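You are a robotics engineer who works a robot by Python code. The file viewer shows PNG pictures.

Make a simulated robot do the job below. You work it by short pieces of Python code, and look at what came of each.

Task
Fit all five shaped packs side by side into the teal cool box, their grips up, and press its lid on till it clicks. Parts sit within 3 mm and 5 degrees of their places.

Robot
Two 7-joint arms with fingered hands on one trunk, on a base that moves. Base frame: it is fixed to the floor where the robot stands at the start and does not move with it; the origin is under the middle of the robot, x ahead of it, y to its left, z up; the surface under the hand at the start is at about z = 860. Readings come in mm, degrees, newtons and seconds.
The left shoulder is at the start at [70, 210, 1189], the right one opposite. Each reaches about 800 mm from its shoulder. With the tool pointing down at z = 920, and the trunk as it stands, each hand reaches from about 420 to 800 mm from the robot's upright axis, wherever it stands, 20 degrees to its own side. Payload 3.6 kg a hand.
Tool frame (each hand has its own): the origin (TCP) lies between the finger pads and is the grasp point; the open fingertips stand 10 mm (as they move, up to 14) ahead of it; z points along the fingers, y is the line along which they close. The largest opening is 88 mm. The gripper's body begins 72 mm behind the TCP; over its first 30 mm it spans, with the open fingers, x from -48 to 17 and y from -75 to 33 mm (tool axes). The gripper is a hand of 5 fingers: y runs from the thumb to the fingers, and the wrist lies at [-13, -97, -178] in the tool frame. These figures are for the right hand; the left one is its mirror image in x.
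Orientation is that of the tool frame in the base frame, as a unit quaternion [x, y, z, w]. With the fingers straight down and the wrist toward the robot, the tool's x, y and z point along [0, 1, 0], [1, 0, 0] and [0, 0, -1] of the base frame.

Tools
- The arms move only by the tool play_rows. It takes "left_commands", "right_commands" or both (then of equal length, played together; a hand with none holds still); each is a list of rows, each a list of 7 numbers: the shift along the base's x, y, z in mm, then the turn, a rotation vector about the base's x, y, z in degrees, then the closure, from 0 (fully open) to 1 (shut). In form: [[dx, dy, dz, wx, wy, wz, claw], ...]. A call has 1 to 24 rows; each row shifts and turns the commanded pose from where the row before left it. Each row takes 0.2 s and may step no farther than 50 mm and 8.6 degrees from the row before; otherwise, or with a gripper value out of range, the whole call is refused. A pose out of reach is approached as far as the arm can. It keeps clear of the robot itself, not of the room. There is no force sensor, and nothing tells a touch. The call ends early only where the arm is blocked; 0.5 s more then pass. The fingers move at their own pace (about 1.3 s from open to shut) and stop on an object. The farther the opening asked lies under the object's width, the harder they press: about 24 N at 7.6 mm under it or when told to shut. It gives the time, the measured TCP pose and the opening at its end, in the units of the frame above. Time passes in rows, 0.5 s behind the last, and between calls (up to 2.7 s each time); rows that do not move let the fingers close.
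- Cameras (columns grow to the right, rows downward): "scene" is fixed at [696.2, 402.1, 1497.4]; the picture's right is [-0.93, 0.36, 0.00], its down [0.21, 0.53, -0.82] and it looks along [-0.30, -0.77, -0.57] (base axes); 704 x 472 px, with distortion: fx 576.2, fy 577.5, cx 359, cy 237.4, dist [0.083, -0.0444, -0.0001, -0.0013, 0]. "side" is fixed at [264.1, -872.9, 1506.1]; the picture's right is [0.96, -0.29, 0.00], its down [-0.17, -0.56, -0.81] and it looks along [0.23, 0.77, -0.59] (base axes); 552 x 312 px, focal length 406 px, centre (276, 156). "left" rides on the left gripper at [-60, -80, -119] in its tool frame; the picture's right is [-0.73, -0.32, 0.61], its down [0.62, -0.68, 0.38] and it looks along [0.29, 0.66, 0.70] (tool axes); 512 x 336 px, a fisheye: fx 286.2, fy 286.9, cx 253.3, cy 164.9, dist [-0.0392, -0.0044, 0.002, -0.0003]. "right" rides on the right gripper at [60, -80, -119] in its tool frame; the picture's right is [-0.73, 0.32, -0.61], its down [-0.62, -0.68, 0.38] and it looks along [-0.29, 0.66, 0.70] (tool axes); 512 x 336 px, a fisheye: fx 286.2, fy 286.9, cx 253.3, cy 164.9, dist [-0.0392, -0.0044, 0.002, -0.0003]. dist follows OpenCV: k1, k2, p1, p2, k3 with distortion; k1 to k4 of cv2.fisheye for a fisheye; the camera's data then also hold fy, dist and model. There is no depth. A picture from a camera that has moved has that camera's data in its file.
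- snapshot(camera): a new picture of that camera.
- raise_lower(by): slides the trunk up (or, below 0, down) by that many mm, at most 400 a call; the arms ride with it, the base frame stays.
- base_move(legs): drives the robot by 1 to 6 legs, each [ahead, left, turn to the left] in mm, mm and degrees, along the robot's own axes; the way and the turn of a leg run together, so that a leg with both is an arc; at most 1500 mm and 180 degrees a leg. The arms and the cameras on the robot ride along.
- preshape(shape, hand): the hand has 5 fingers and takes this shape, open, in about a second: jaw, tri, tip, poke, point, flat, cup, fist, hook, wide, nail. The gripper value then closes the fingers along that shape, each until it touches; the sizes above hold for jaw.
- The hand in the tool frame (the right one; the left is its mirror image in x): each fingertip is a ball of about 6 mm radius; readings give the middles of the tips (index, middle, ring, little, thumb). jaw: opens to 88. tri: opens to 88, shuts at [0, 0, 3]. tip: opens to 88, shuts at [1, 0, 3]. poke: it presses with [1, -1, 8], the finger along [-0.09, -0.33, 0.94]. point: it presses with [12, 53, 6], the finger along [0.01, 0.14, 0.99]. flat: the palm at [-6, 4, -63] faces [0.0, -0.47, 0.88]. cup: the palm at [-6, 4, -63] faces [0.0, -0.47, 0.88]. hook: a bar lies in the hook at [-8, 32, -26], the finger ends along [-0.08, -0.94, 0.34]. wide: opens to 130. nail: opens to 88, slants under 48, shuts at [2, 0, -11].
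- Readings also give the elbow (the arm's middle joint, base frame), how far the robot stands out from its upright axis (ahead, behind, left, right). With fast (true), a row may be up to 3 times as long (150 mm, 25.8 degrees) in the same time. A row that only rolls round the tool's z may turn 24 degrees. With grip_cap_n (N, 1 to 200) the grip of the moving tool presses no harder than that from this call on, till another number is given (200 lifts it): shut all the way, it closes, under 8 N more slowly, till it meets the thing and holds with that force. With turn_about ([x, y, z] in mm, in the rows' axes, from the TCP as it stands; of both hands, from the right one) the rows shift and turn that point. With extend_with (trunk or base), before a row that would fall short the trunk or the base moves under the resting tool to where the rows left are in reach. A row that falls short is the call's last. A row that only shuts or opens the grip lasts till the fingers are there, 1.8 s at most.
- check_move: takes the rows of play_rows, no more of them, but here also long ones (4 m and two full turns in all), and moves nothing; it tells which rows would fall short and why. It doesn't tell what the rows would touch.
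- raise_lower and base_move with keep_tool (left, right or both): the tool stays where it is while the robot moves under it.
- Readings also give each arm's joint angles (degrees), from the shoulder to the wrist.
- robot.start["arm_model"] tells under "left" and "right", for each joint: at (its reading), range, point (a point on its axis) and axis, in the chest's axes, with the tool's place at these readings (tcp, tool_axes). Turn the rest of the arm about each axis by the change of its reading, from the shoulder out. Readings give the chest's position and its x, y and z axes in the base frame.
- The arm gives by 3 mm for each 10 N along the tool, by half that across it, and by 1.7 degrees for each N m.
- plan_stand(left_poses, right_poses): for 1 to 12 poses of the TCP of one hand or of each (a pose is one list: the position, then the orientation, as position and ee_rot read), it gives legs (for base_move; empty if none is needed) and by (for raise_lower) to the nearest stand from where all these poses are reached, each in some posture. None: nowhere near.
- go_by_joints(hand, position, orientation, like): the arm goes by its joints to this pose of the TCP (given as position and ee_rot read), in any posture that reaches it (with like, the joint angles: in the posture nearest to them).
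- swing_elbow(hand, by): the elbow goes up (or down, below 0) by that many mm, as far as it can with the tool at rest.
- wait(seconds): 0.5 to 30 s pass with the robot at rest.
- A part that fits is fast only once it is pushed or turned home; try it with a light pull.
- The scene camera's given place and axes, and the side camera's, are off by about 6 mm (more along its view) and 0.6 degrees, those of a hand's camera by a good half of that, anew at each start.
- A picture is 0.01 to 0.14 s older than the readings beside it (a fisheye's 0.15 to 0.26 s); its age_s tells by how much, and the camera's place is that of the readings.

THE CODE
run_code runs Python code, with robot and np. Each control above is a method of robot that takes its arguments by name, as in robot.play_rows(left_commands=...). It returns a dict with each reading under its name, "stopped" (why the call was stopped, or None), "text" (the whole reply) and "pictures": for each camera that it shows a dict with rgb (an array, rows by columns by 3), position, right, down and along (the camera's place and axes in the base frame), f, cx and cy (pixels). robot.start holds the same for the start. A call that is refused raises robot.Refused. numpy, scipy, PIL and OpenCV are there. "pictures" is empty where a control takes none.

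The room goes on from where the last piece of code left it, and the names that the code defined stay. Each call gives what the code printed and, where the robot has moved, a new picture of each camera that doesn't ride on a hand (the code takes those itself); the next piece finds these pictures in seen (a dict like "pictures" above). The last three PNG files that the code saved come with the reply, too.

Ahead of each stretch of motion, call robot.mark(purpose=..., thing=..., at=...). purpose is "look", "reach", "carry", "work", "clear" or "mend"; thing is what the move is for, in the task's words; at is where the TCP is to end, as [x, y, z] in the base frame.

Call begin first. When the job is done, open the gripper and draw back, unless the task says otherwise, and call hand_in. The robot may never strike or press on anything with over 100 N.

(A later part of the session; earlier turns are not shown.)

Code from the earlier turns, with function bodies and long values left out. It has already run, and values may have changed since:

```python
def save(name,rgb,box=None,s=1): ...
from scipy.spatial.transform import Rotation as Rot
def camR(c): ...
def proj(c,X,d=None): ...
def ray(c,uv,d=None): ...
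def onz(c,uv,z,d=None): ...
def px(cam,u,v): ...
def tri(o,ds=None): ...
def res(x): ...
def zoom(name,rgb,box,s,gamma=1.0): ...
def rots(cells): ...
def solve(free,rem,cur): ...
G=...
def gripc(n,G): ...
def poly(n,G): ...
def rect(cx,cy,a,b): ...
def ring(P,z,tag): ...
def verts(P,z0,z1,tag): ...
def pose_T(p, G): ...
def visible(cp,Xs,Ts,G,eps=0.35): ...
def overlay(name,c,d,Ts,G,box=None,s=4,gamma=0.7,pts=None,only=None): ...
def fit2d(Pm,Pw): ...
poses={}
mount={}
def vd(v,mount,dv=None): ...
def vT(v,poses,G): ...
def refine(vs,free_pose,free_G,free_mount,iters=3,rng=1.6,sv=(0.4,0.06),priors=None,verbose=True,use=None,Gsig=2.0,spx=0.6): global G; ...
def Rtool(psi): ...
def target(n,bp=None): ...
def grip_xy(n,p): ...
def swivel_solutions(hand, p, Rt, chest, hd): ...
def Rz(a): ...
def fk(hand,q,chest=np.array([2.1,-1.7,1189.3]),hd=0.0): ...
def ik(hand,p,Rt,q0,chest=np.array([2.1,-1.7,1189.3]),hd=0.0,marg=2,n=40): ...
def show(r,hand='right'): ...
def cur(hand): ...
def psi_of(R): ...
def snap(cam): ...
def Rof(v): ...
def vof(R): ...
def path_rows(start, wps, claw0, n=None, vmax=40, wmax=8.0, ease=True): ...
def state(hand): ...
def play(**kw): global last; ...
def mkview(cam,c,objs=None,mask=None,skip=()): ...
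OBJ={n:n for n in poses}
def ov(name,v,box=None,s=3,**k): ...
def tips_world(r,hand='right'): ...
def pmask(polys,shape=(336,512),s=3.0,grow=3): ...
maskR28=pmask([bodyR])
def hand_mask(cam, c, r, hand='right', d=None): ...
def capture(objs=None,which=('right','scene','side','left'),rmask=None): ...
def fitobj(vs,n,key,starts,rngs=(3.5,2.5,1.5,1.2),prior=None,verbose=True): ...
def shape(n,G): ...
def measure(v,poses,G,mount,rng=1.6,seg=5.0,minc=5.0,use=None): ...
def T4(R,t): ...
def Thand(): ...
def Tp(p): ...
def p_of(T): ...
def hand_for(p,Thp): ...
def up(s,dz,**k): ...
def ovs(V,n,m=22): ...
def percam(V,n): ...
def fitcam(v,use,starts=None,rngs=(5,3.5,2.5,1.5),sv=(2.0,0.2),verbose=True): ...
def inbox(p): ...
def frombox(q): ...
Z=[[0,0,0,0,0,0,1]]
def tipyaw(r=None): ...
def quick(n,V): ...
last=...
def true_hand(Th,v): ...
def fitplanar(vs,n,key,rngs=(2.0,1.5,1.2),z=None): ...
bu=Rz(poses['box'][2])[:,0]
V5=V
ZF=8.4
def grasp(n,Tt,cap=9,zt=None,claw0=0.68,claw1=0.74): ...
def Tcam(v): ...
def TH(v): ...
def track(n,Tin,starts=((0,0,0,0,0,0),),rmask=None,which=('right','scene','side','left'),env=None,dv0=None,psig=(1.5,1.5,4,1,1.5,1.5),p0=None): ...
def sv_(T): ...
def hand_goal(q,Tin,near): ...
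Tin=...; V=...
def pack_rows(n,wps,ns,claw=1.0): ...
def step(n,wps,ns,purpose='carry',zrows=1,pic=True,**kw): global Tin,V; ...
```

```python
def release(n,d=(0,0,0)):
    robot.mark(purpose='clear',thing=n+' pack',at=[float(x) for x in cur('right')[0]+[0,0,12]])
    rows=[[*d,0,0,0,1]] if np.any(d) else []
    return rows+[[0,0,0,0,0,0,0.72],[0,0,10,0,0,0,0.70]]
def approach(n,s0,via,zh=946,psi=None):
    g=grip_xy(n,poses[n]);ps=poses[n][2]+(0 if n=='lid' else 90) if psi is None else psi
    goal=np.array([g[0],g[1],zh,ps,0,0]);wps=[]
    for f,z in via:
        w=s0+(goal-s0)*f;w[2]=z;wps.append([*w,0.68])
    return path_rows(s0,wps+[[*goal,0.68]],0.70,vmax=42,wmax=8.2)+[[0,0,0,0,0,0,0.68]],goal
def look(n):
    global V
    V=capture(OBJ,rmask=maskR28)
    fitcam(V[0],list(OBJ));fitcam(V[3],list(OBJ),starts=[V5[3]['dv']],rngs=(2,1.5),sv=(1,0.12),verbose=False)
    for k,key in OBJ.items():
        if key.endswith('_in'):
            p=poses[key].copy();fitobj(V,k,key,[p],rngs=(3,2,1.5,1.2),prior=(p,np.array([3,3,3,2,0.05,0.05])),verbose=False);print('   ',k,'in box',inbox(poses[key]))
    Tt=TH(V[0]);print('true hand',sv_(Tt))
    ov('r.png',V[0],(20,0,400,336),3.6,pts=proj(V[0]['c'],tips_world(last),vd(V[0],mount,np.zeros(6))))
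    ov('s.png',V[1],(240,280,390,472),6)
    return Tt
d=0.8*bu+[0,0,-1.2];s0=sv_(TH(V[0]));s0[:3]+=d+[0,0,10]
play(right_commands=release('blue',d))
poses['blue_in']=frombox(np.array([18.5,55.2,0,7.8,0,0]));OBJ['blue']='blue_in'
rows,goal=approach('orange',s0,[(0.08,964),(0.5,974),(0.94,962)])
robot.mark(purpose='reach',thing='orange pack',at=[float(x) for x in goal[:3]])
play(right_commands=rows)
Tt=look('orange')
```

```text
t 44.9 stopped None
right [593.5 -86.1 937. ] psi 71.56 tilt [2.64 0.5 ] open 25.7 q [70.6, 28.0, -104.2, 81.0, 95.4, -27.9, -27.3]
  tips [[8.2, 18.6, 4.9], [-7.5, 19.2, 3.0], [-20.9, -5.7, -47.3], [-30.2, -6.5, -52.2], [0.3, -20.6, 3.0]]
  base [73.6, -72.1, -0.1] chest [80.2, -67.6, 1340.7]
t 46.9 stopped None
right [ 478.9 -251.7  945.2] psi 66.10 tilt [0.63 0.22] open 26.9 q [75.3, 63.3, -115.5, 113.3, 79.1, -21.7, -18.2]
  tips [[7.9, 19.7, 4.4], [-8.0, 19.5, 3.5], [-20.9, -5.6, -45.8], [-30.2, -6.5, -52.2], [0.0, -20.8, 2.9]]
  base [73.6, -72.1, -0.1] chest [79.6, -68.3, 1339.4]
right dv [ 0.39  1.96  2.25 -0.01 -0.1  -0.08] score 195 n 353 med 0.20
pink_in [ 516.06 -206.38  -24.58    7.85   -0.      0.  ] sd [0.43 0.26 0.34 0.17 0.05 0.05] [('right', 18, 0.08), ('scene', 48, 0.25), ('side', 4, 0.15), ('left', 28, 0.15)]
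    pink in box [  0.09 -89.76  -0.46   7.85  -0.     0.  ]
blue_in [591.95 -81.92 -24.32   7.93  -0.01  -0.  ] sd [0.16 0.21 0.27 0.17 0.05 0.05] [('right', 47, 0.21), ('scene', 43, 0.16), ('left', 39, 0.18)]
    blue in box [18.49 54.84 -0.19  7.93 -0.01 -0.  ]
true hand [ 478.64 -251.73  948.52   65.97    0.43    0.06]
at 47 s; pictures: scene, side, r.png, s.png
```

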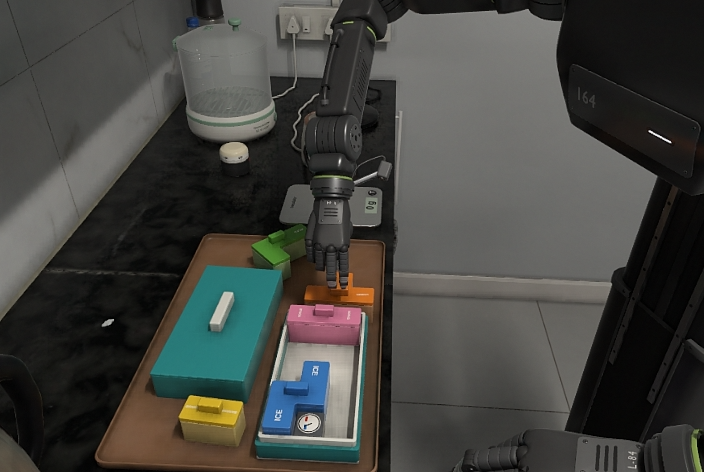

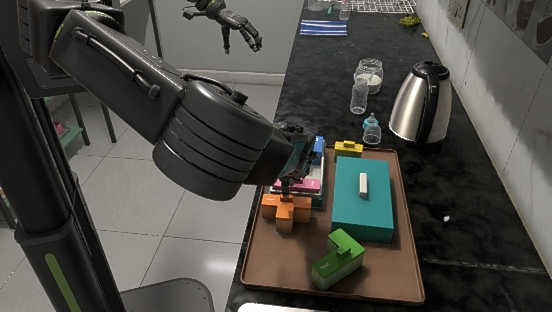

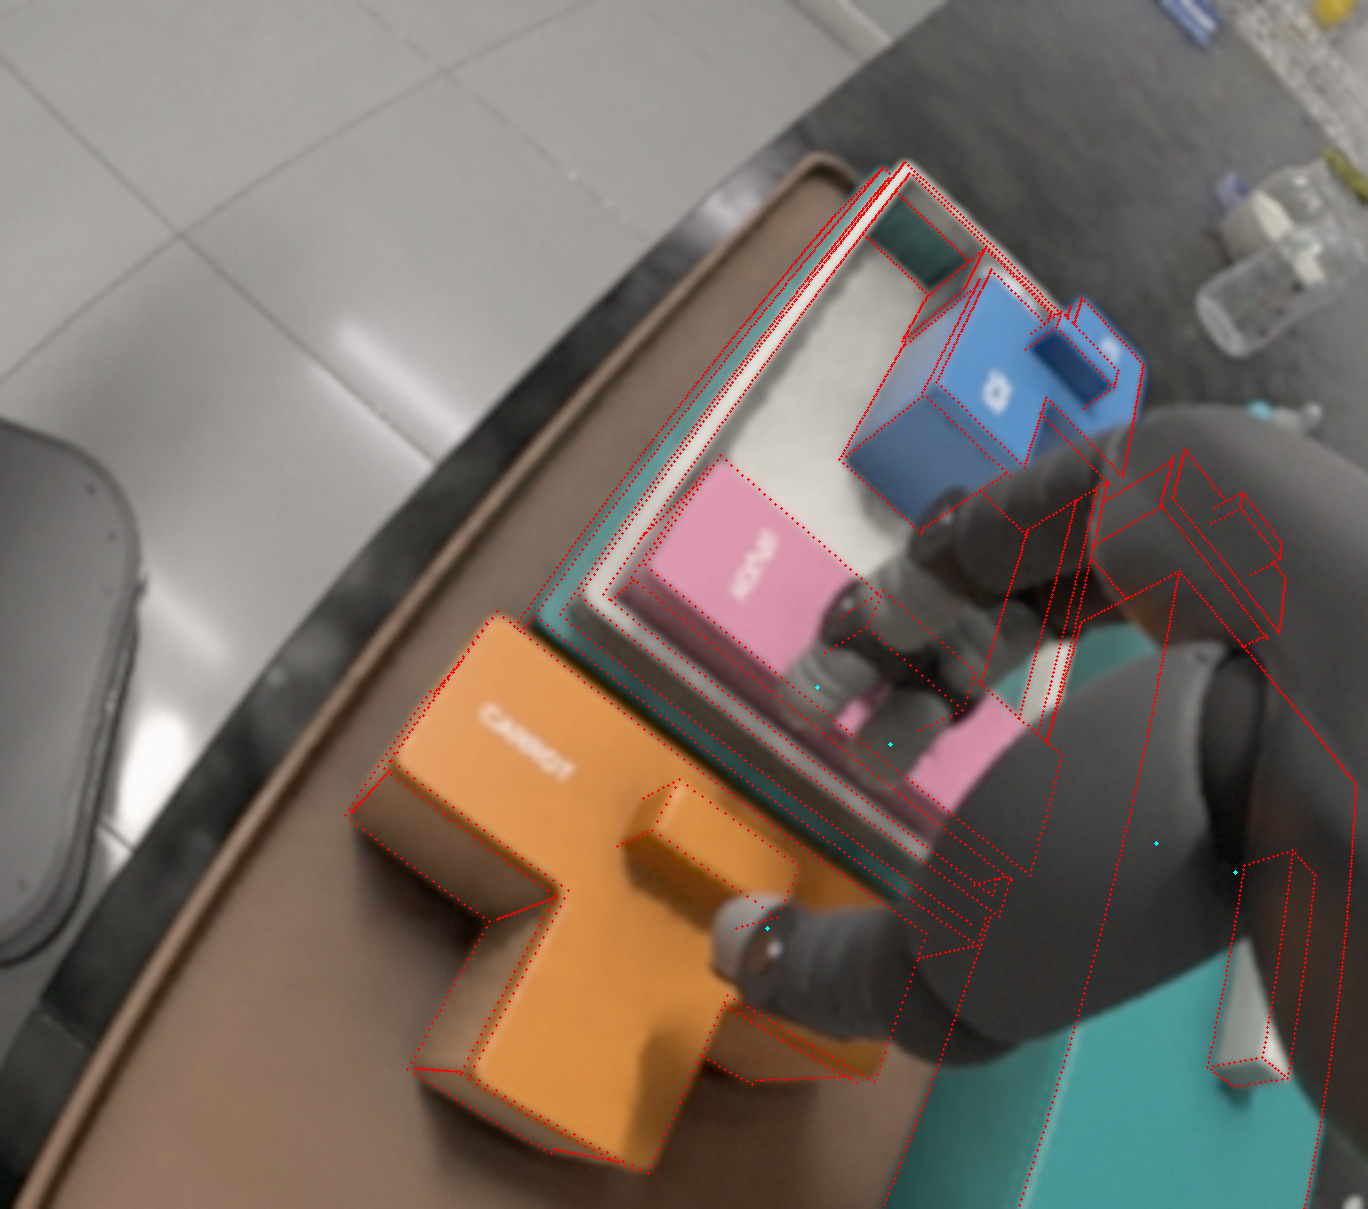

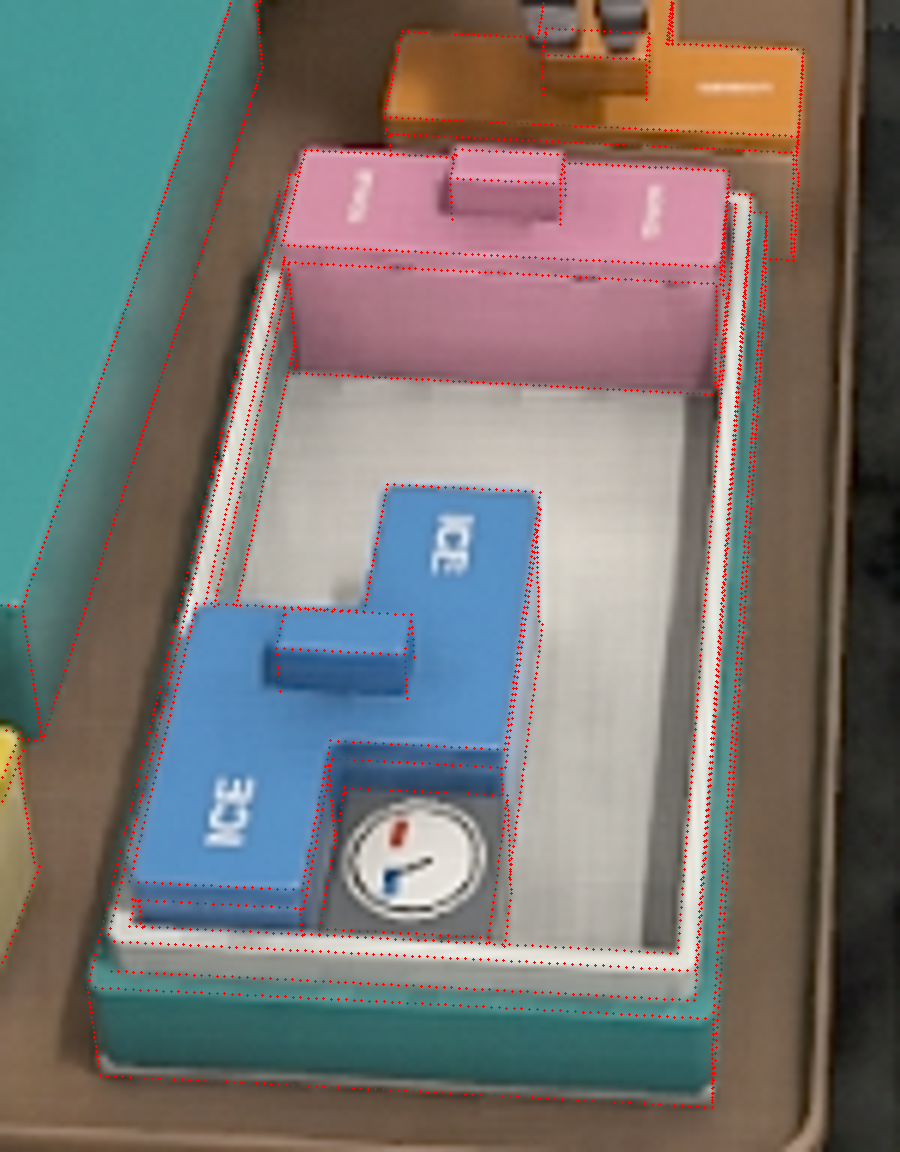

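```python
ZF=7.9
def rel_hand(n):
    v=dict(V[0]);fitcam(v,[n],starts=[V[0]['dv']],rngs=(2,1.5,1.2),sv=(3,0.1));Tt=TH(v);print('by',n,sv_(Tt),'reading',state('right'));return Tt
T2=rel_hand('orange')
Tt=T2.copy();Tt[2,3]=0.55*T2[2,3]+0.45*(0.5*cur('right')[0][2]+0.5*goal[2]+0.4);print(Tt[:3,3])
def grasp(n,Tt,cap=9,zt=None,claw0=0.68,claw1=0.76):
    g=grip_xy(n,poses[n]);ps=poses[n][2]+(0 if n=='lid' else 90)
    s=sv_(Tt);ps=s[3]+((ps-s[3]+90)%180-90)
    zt=G['z0']+G['H']+12.2 if zt is None else zt
    robot.mark(purpose='reach',thing=n+(' pack' if n!='lid' else ''),at=[float(g[0]),float(g[1]),float(zt)])
    rows=path_rows(s,[[g[0],g[1],zt+14,ps,0,0,claw0+0.03],[g[0],g[1],zt,ps,0,0,claw1]],claw0,n=3)+[[0,0,0,0,0,0,1]]*3
    play(right_commands=rows,grip_cap_n=cap);print('tipyaw',tipyaw())
grasp('orange',Tt)
V,Tin=track('orange',np.eye(4),dv0=V[0]['dv'],p0=np.r_[poses['orange'],0,0,0],starts=[(0,0,a,0,0,0) for a in(-5,0,5)],psig=(3,3,8,1,2,2));print(poses['orange']);ovs(V[:3],'orange')
```

```text
right dv [ 0.55  1.72  2.39  0.03 -0.01  0.  ] score 72 n 113 med 0.13
by orange [ 478.57 -251.76  948.57   66.05    0.46    0.14] reading [ 478.9  -251.7   945.2    66.1     0.63    0.22]
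[ 478.57 -251.76  947.41]
t 49.6 stopped None
right [ 476.8 -253.   919.9] psi 65.63 tilt [0.01 0.58] open 9.9 q [71.7, 60.8, -115.7, 109.8, 75.7, -19.2, -16.1]
  tips [[8.0, 10.8, 3.2], [-6.2, 10.8, 3.2], [-21.4, -6.1, -50.2], [-30.2, -7.1, -55.5], [-0.4, -8.9, 2.3]]
  base [73.6, -72.1, -0.1] chest [79.5, -68.3, 1339.4]
tipyaw -0.0
right dv [-0.02  1.19  1.38 -0.11 -0.02  0.03] score 130 n 218 med 0.22
predicted    [ -16.46 -146.66   -0.19    0.      0.      0.  ]
orange_h [ 477.11 -252.62  -24.16   -0.01   -0.34    0.27] sd [0.17 0.16 0.14 0.23 0.23 0.21] [('right', 117, 0.12), ('scene', 24, 0.18), ('side', 22, 0.24), ('left', 21, 0.36)]
in box frame [ -16.55 -147.88   -0.04   -0.01   -0.42    0.11]  true hand [ 476.72 -252.56  919.26]
[ 477.69 -251.54  -24.31]
at 50 s; pictures: scene, side, r.png, f.png
```

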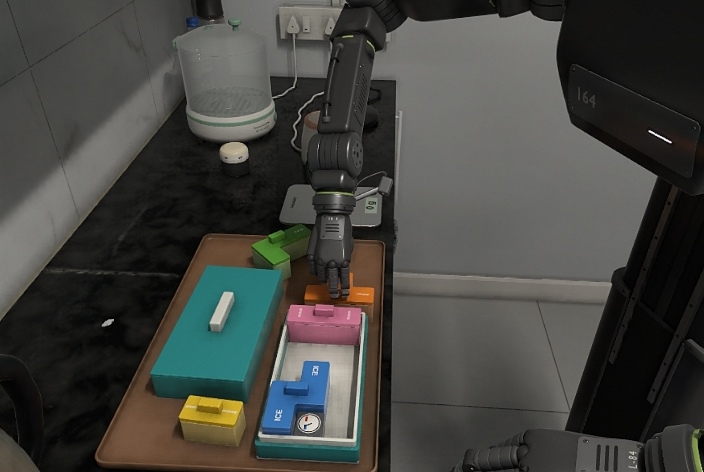

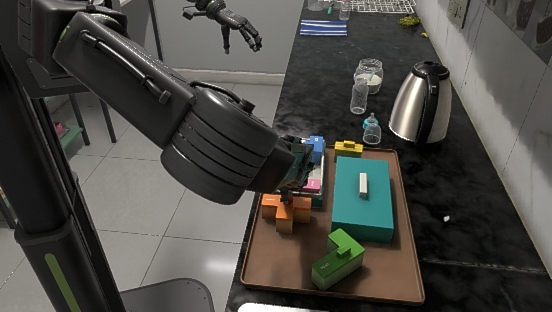

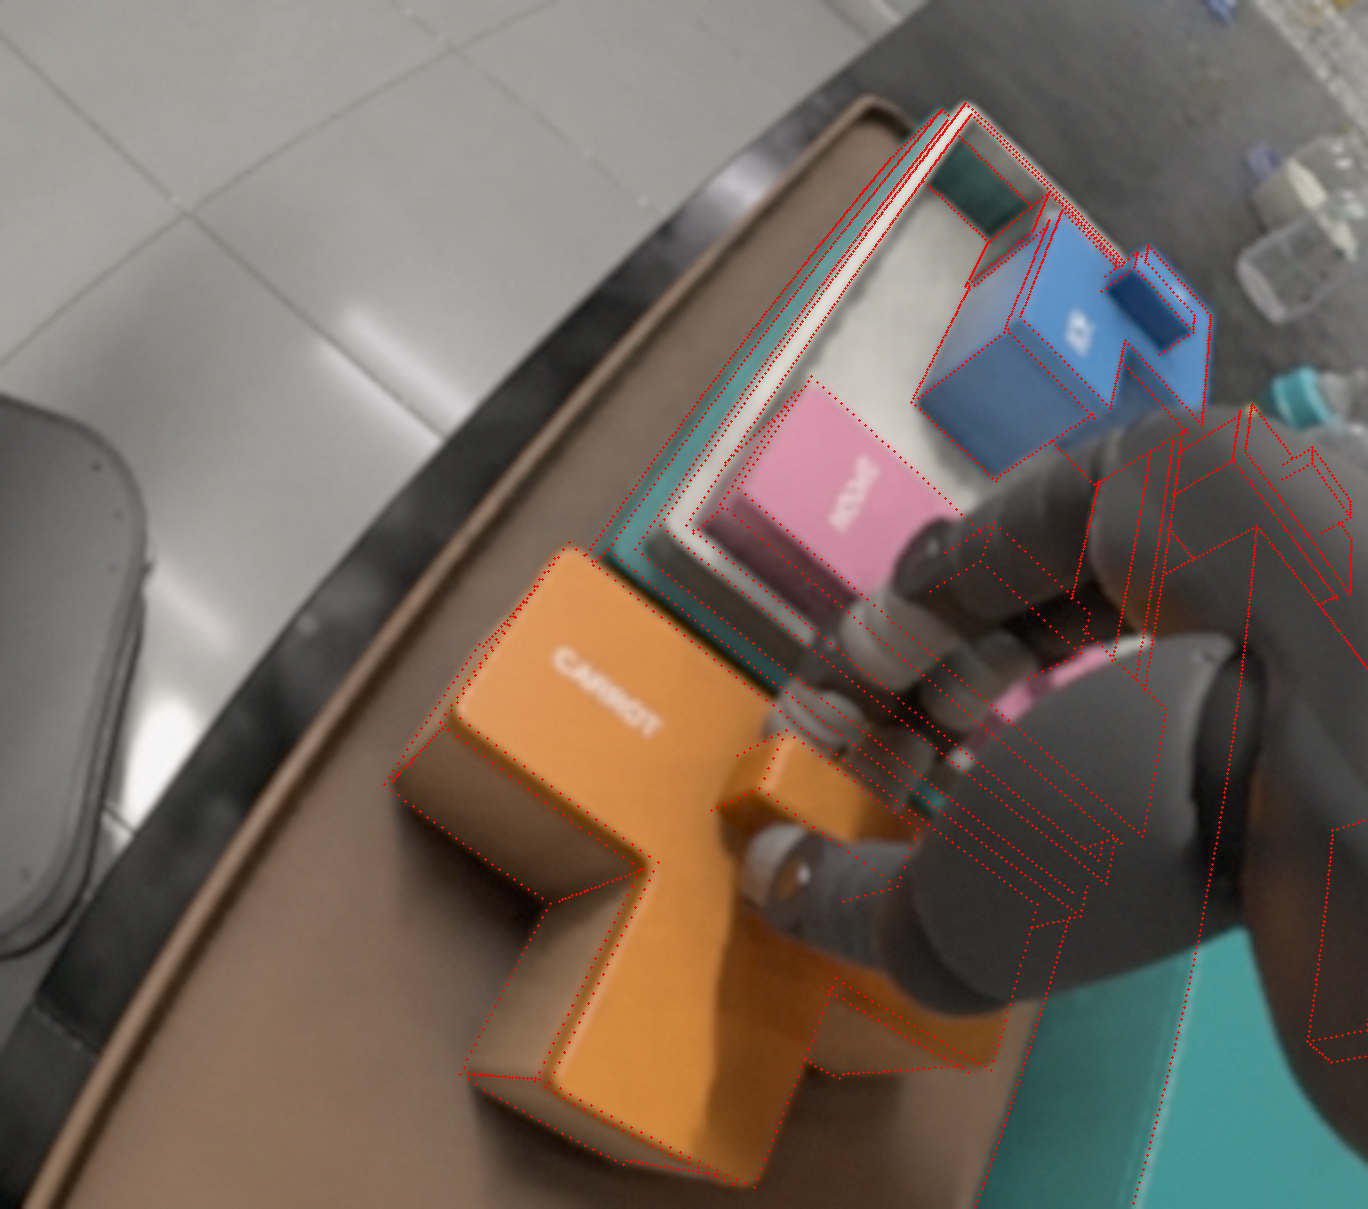

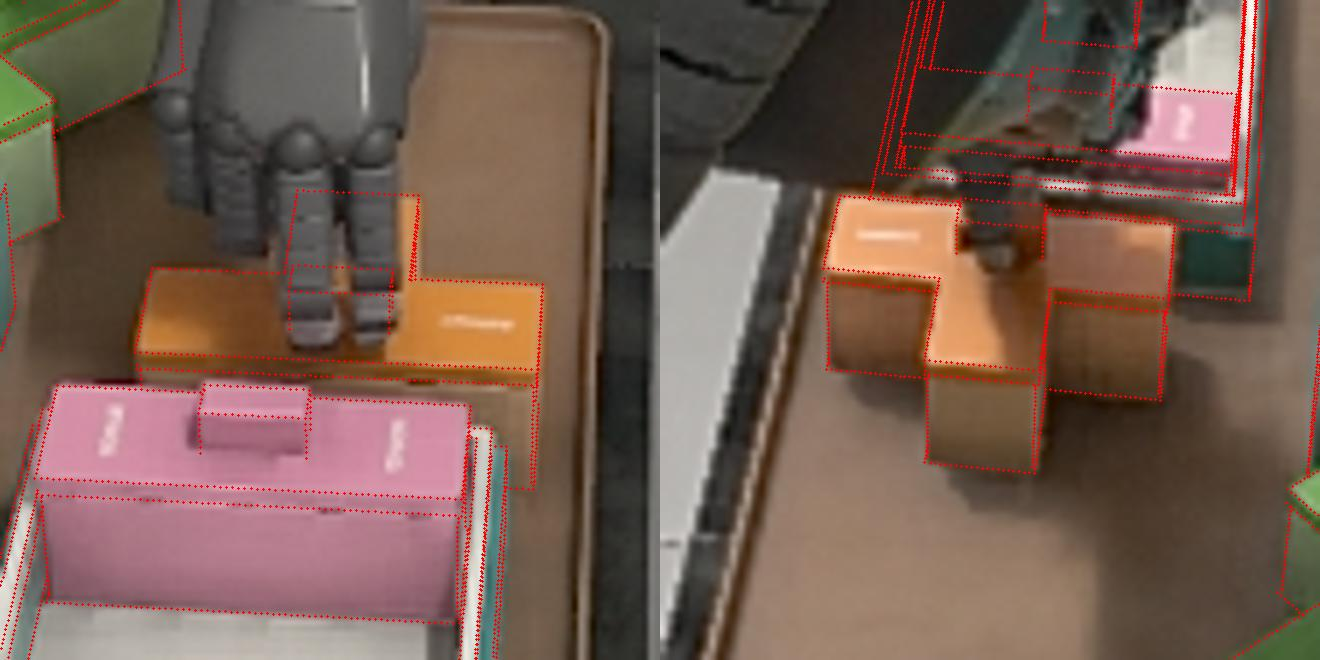

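```python
s0=sv_(TH(V[0]));hv=hand_goal([37,-17.6,-90,63,0,0],Tin,-24);print(s0,hv)
w1=up(s0,45);w2=s0+(hv-s0)*0.06;w2[2]=996;mid=(s0+hv)/2;mid[2]=1004;w4=s0+(hv-s0)*0.97;w4[2]=998;w4[3:]=hv[3:]
rows=path_rows(s0,[[*w,1] for w in (w1,w2,mid,w4,hv)],1.0,vmax=33,wmax=7.5)
ck=robot.check_move(right_commands=rows)['text'];print(len(rows),ck)
if ck.startswith('every row'):
    robot.mark(purpose='carry',thing='orange pack',at=[float(x) for x in hv[:3]])
    play(right_commands=rows+Z*2);print('tipyaw',tipyaw())
    V,Tin=track('orange',Tin,starts=[(0,0,a,0,0,0) for a in(-8,-4,0,4,8)],psig=(3,3,8,2,4,4));percam(V,'orange');ovs(V,'orange')
```

```text
[ 476.72 -252.56  919.26   65.54   -0.16    0.53] [ 578.98 -154.96  982.27  -24.43    0.26   -0.18]
16 every row is in reach
right fingertips at the last pose, as now bent (base frame): [[593.0, -153.0, 979.0], [587.0, -165.0, 979.0], [566.0, -171.0, 1033.0], [561.0, -179.0, 1038.0], [572.0, -151.0, 980.0]]
t 53.4 stopped None
right [ 579.8 -153.9  981.9] psi -24.59 tilt [ 0.21 -0.54] open 9.8 q [86.0, 23.5, -118.9, 105.5, 41.5, -79.1, 123.3]
  tips [[8.0, 10.8, 3.2], [-6.2, 10.8, 3.2], [-21.1, -4.0, -53.9], [-30.4, -4.1, -59.0], [-0.4, -8.9, 2.3]]
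  base [73.6, -72.1, -0.1] chest [81.4, -67.0, 1338.6]
tipyaw -0.0
right dv [-0.93 -1.69 -0.17 -0.22 -0.12 -0.1 ] score 173 n 261 med 0.15
predicted    [ 37.6  -18.66 -90.27  63.11  -0.34  -0.45]
orange_h [ 580.69 -156.47 -115.29   62.91   -0.91   -2.56] sd [0.12 0.15 0.12 0.23 0.19 0.18] [('right', 134, 0.13), ('scene', 42, 0.29), ('side', 17, 0.37), ('left', 49, 0.16)]
in box frame [ 38.68 -17.79 -91.17  62.91   0.22  -2.71]  true hand [ 578.84 -155.71  982.37]
right 0.23 orange_h [ 580.6  -156.38 -115.29   63.2    -0.94   -2.58] sd [0.14 0.16 0.12 0.3  0.21 0.19] [('right', 137, 0.14)]
scene 0.04 orange_h [ 581.29 -156.26 -115.21   62.9    -0.77   -2.59] sd [0.96 1.22 0.96 1.26 0.76 0.78] [('scene', 43, 0.16)]
side 0.02 orange_h [ 581.   -156.91 -114.57   62.71   -0.19   -2.39] sd [1.38 1.62 1.71 1.26 1.6  1.93] [('side', 17, 0.12)]
left 0.19 orange_h [ 581.07 -156.96 -115.76   63.02   -1.21   -2.9 ] sd [0.93 1.33 1.   0.82 0.72 0.8 ] [('left', 50, 0.17)]
at 53 s; pictures: scene, side, r.png, f.png
```

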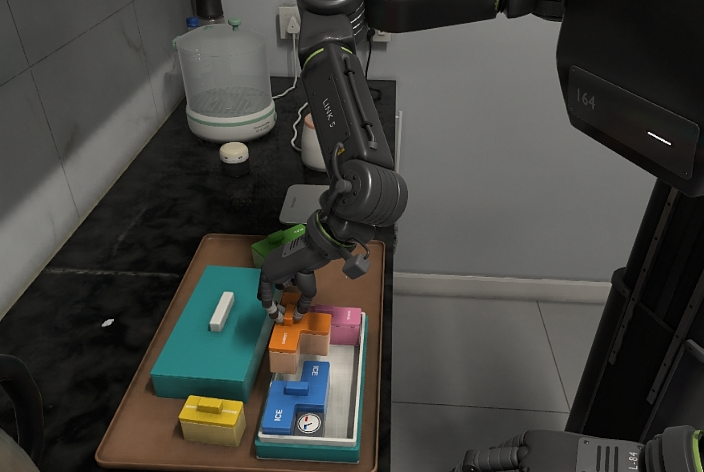

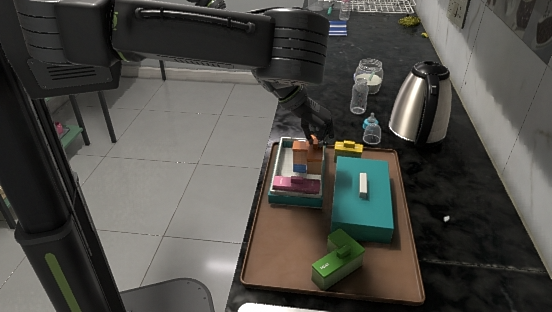

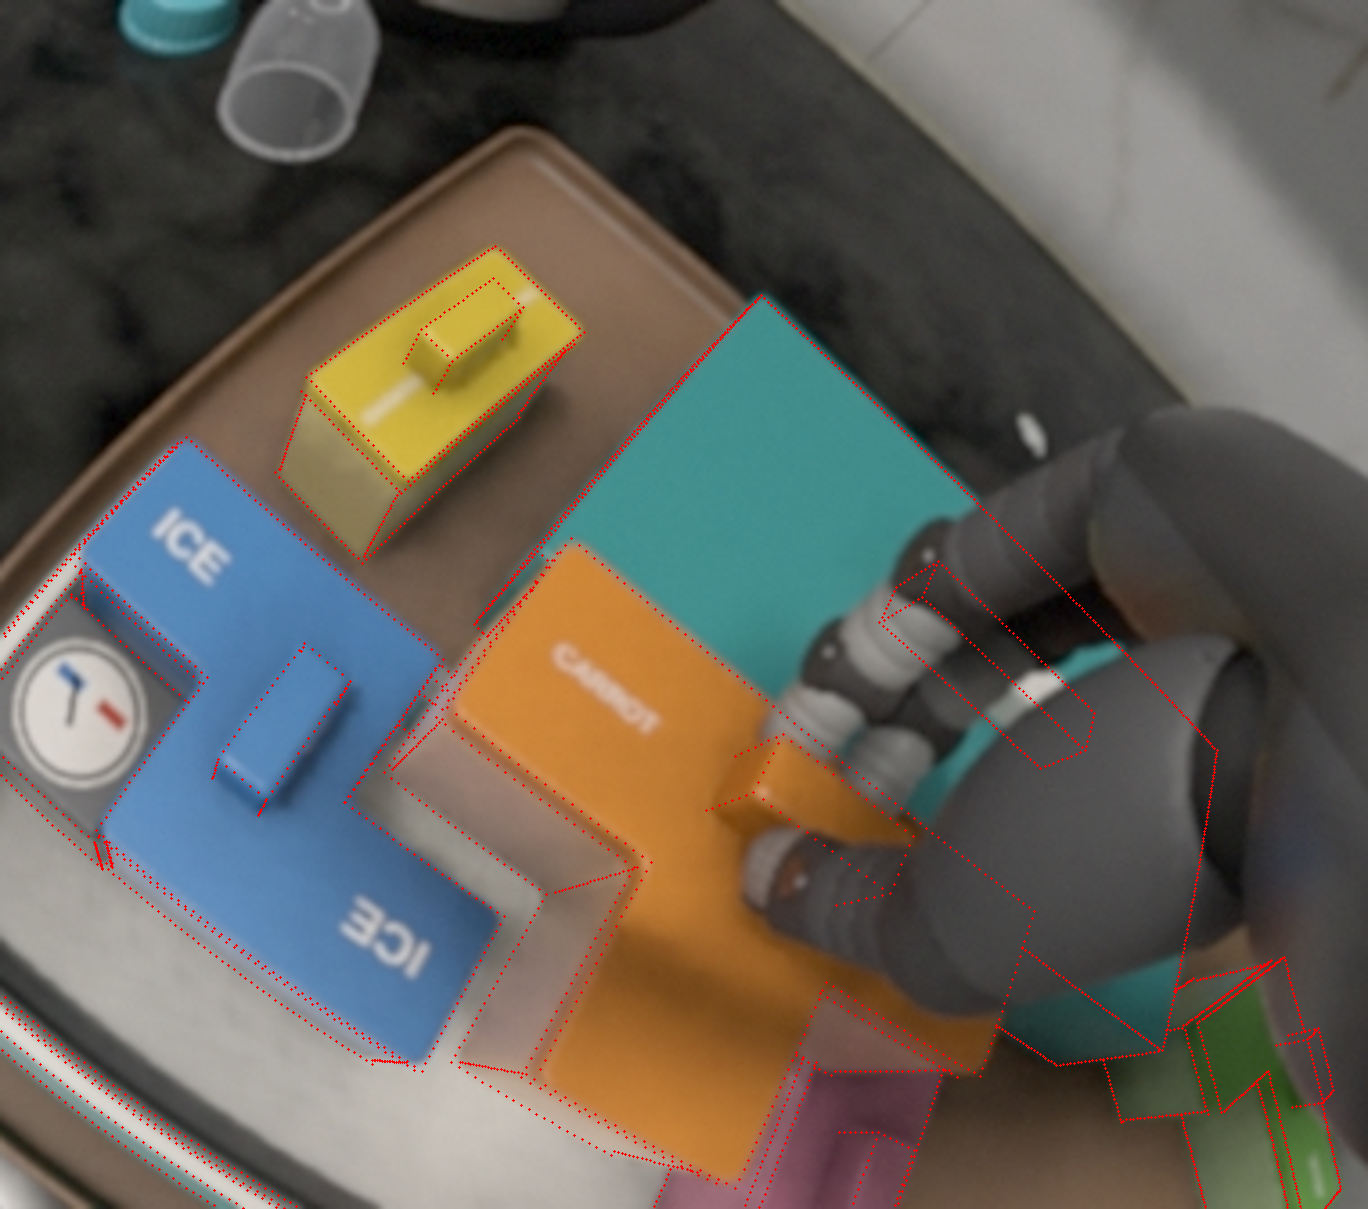

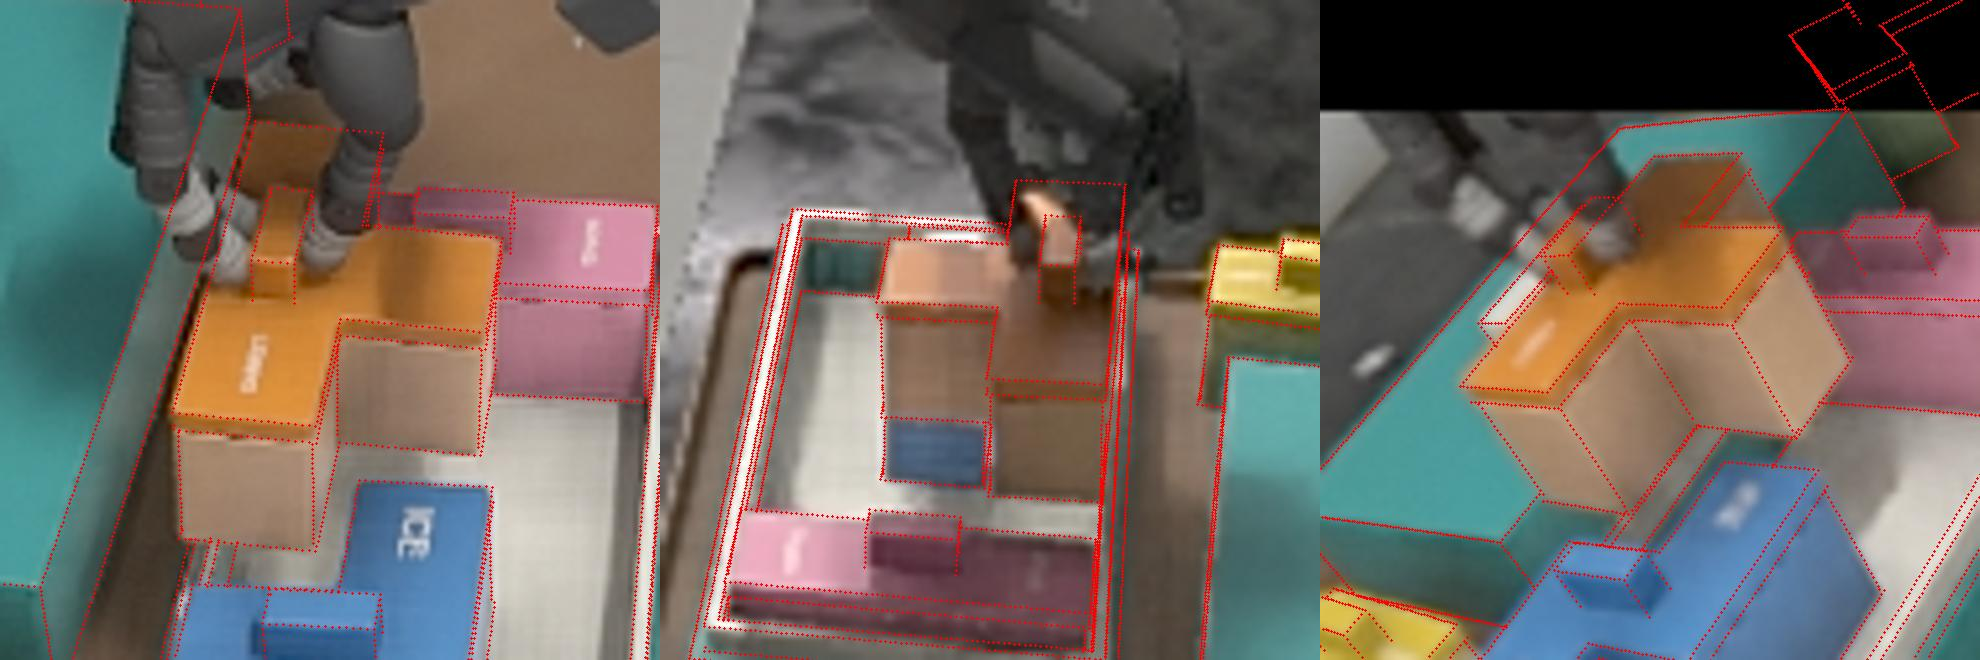

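```python
rows,h=pack_rows('orange',[[37.2,-17.6,-90,55.5,0,0],[36.4,-17.6,-90,ZF,0,0]],[2,5])
ck=robot.check_move(right_commands=rows)['text'];print(ck)
if ck.startswith('every row'): step('orange',[[37.2,-17.6,-90,55.5,0,0]],[2])
```

```text
hand to [ 579.26 -155.44  927.39  -23.53    0.62    2.11]
every row is in reach
right fingertips at the last pose, as now bent (base frame): [[594.0, -152.0, 924.0], [588.0, -165.0, 924.0], [571.0, -173.0, 982.0], [566.0, -181.0, 986.0], [573.0, -150.0, 925.0]]
hand to [ 579.99 -155.77  974.99  -23.53    0.62    2.11]
t 54.3 stopped None
right [ 581.3 -155.2  972.9] psi -23.26 tilt [0.87 2.22] open 9.8 q [86.8, 22.7, -121.5, 103.2, 43.9, -74.2, 122.0]
  tips [[8.0, 10.8, 3.2], [-6.2, 10.8, 3.2], [-21.1, -4.0, -53.9], [-30.4, -4.1, -59.0], [-0.4, -8.9, 2.3]]
  base [73.6, -72.1, -0.1] chest [81.9, -67.7, 1342.7]
right dv [-1.31  0.19 -0.9  -0.15 -0.32 -0.17] score 177 n 289 med 0.14
predicted    [ 36.87 -17.35 -90.    55.48   0.1   -0.29]
orange_h [ 579.26 -155.56 -114.1    55.47   -0.24   -0.35] sd [0.14 0.17 0.12 0.24 0.2  0.21] [('right', 132, 0.17), ('scene', 42, 0.35), ('side', 15, 0.55), ('left', 49, 0.19)]
in box frame [ 37.   -17.54 -89.97  55.47  -0.08  -0.41]  true hand [ 579.5  -155.38  974.97]
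at 54 s; pictures: scene, side, r.png, f.png
```

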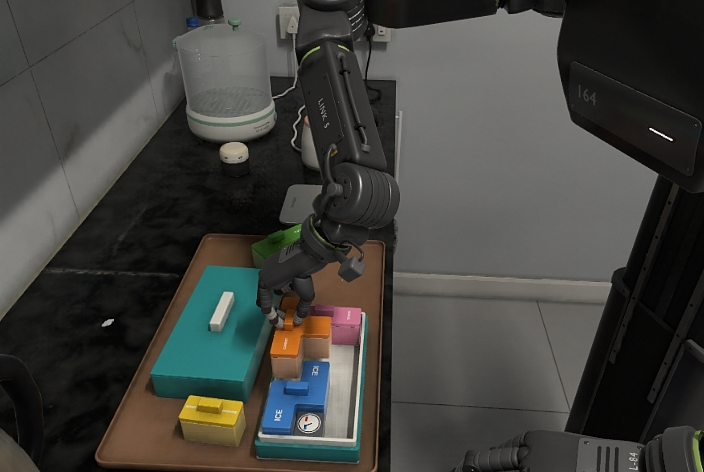

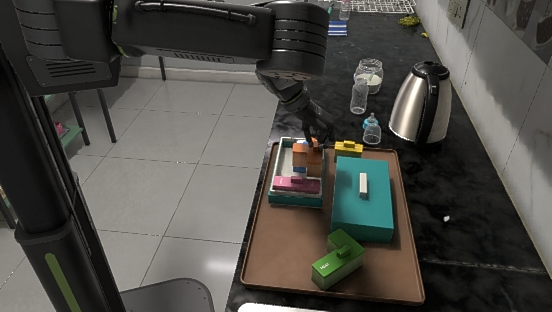

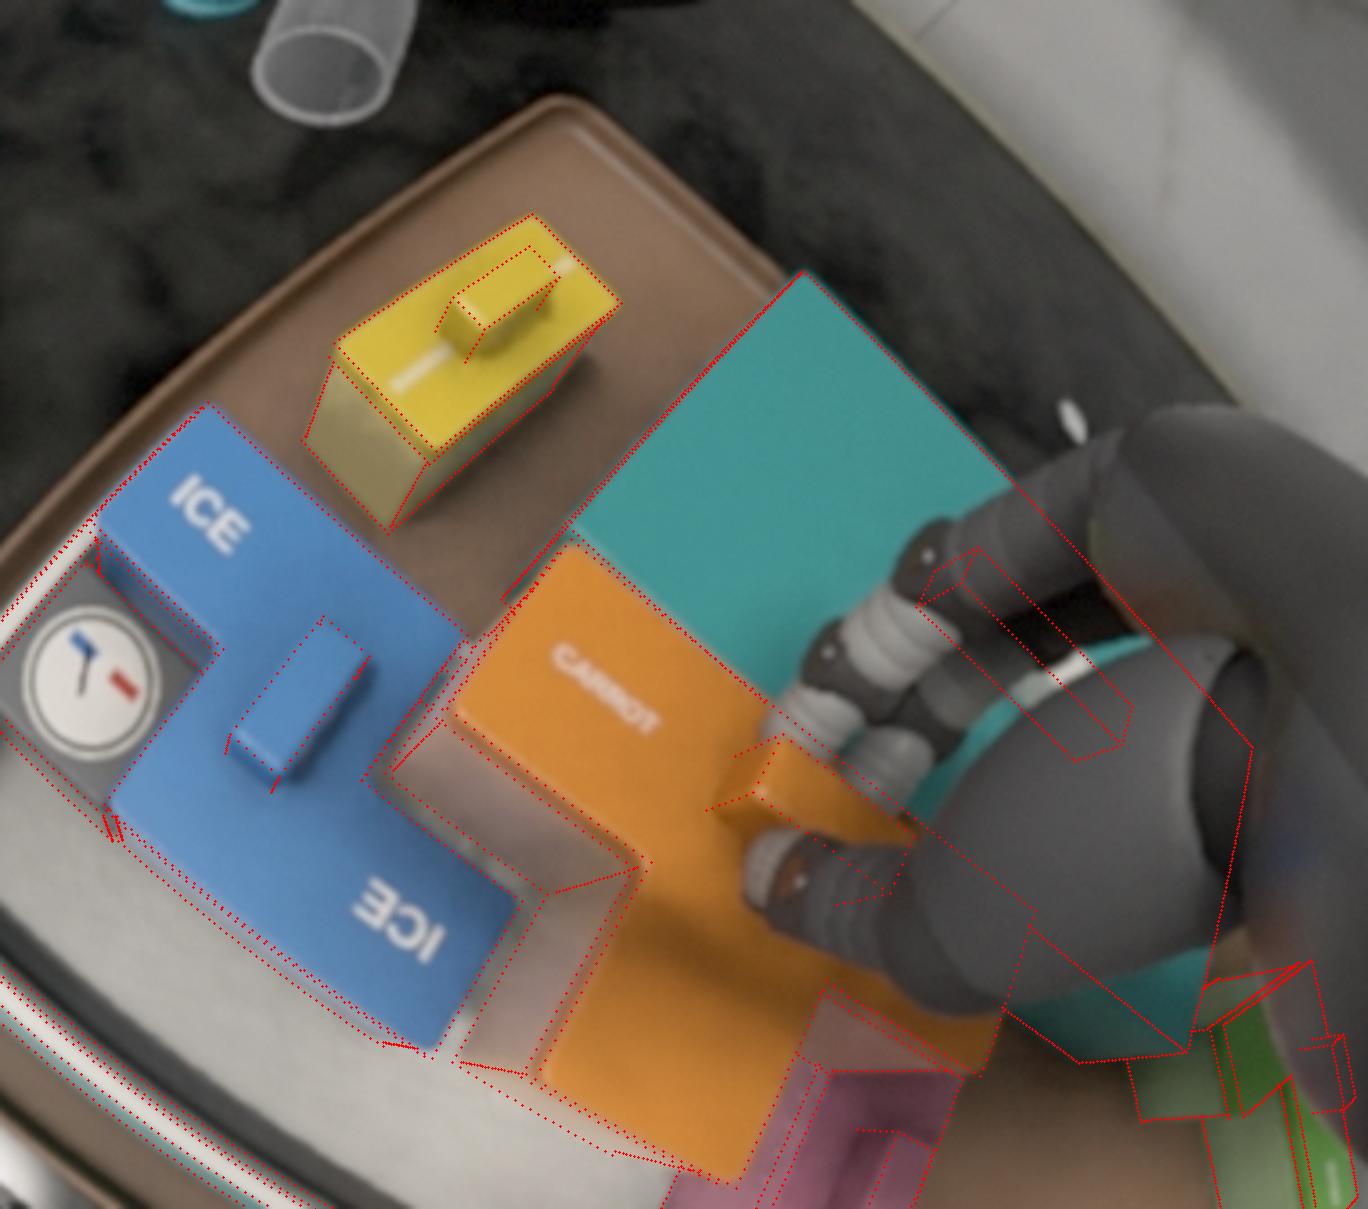

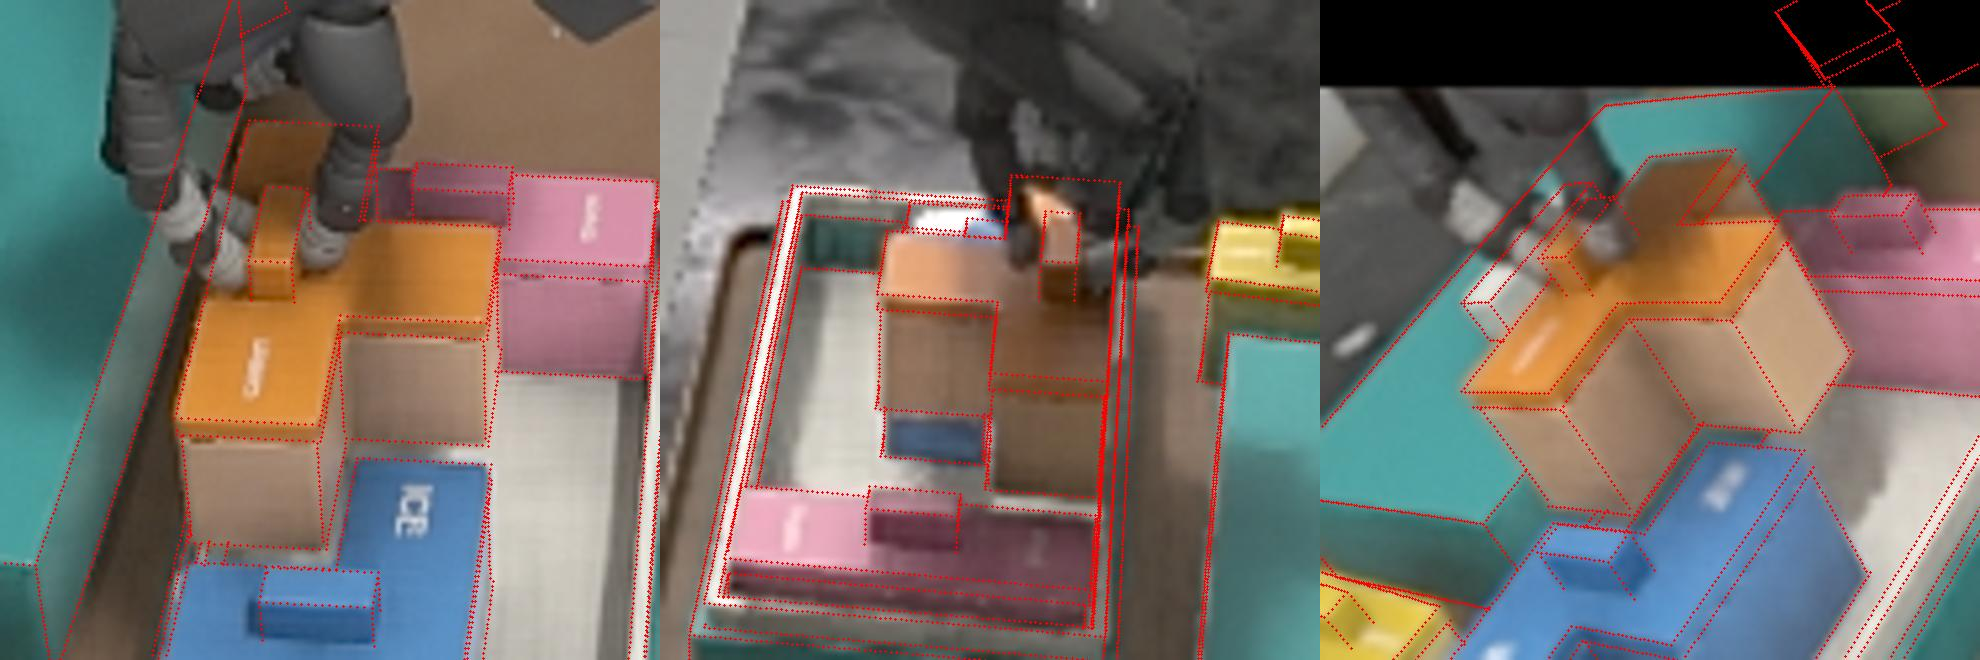

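```python
step('orange',[[36.7,-17.6,-90,49,0,0],[36.2,-17.6,-90,43,0,0]],[1,1],pic=False)
q=inbox(poses['orange_h'])
if abs(q[3]-43)<2 and abs(q[2]+90)<1.2 and abs(q[0]-36.2)<1.6:
    step('orange',[[36.0,-17.6,-90,40,0,0],[36.2,-17.6,-90,31,0,0]],[1,1])
else: ovs(V,'orange')
```

```text
hand to [ 579.07 -155.34  962.5   -23.55    0.84    2.15]
t 55.2 stopped None
right [ 581.8 -154.7  962.9] psi -23.35 tilt [1.03 2.6 ] open 9.0 q [85.2, 22.2, -121.7, 101.4, 43.3, -73.1, 121.8]
  tips [[8.1, 11.7, 4.3], [-6.2, 10.8, 3.2], [-21.1, -4.0, -53.9], [-30.4, -4.1, -59.0], [0.7, -8.9, 2.6]]
  base [73.6, -72.1, -0.1] chest [81.9, -67.8, 1342.7]
right dv [-0.81 -0.21 -0.38 -0.08 -0.01 -0.01] score 184 n 304 med 0.14
predicted    [ 36.88 -17.25 -89.78  43.18  -0.25   0.43]
orange_h [ 579.55 -155.03 -114.1    42.97    0.22    0.3 ] sd [0.15 0.17 0.12 0.26 0.21 0.23] [('right', 136, 0.18), ('scene', 31, 0.6), ('side', 14, 0.22), ('left', 42, 0.18)]
in box frame [ 37.05 -16.94 -89.98  42.97   0.08   0.37]  true hand [ 580.31 -155.24  962.68]
hand to [ 578.97 -155.28  950.71  -23.36    0.56    2.34]
t 56.3 stopped None
right [ 578.2 -154.9  952.1] psi -23.41 tilt [0.94 2.12] open 9.0 q [83.6, 21.8, -122.2, 100.5, 41.4, -73.0, 122.8]
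  tips [[8.1, 11.7, 4.3], [-6.2, 10.8, 3.2], [-21.1, -4.0, -53.9], [-30.4, -4.1, -59.0], [0.7, -8.9, 2.6]]
  base [73.6, -72.1, -0.1] chest [81.8, -67.8, 1342.7]
right dv [-0.29 -0.69 -0.63 -0.07 -0.1  -0.06] score 212 n 335 med 0.13
predicted    [ 36.18 -18.77 -90.05  29.9    0.07  -0.15]
orange_h [ 577.67 -156.01 -115.62   30.17   -0.26    0.43] sd [0.18 0.33 0.16 0.25 0.34 0.23] [('right', 123, 0.15), ('scene', 28, 0.15), ('side', 15, 0.14), ('left', 37, 0.15)]
in box frame [ 35.73 -18.6  -91.5   30.17  -0.41   0.28]  true hand [ 578.32 -156.34  949.62]
at 56 s; pictures: scene, side, r.png, f.png
```

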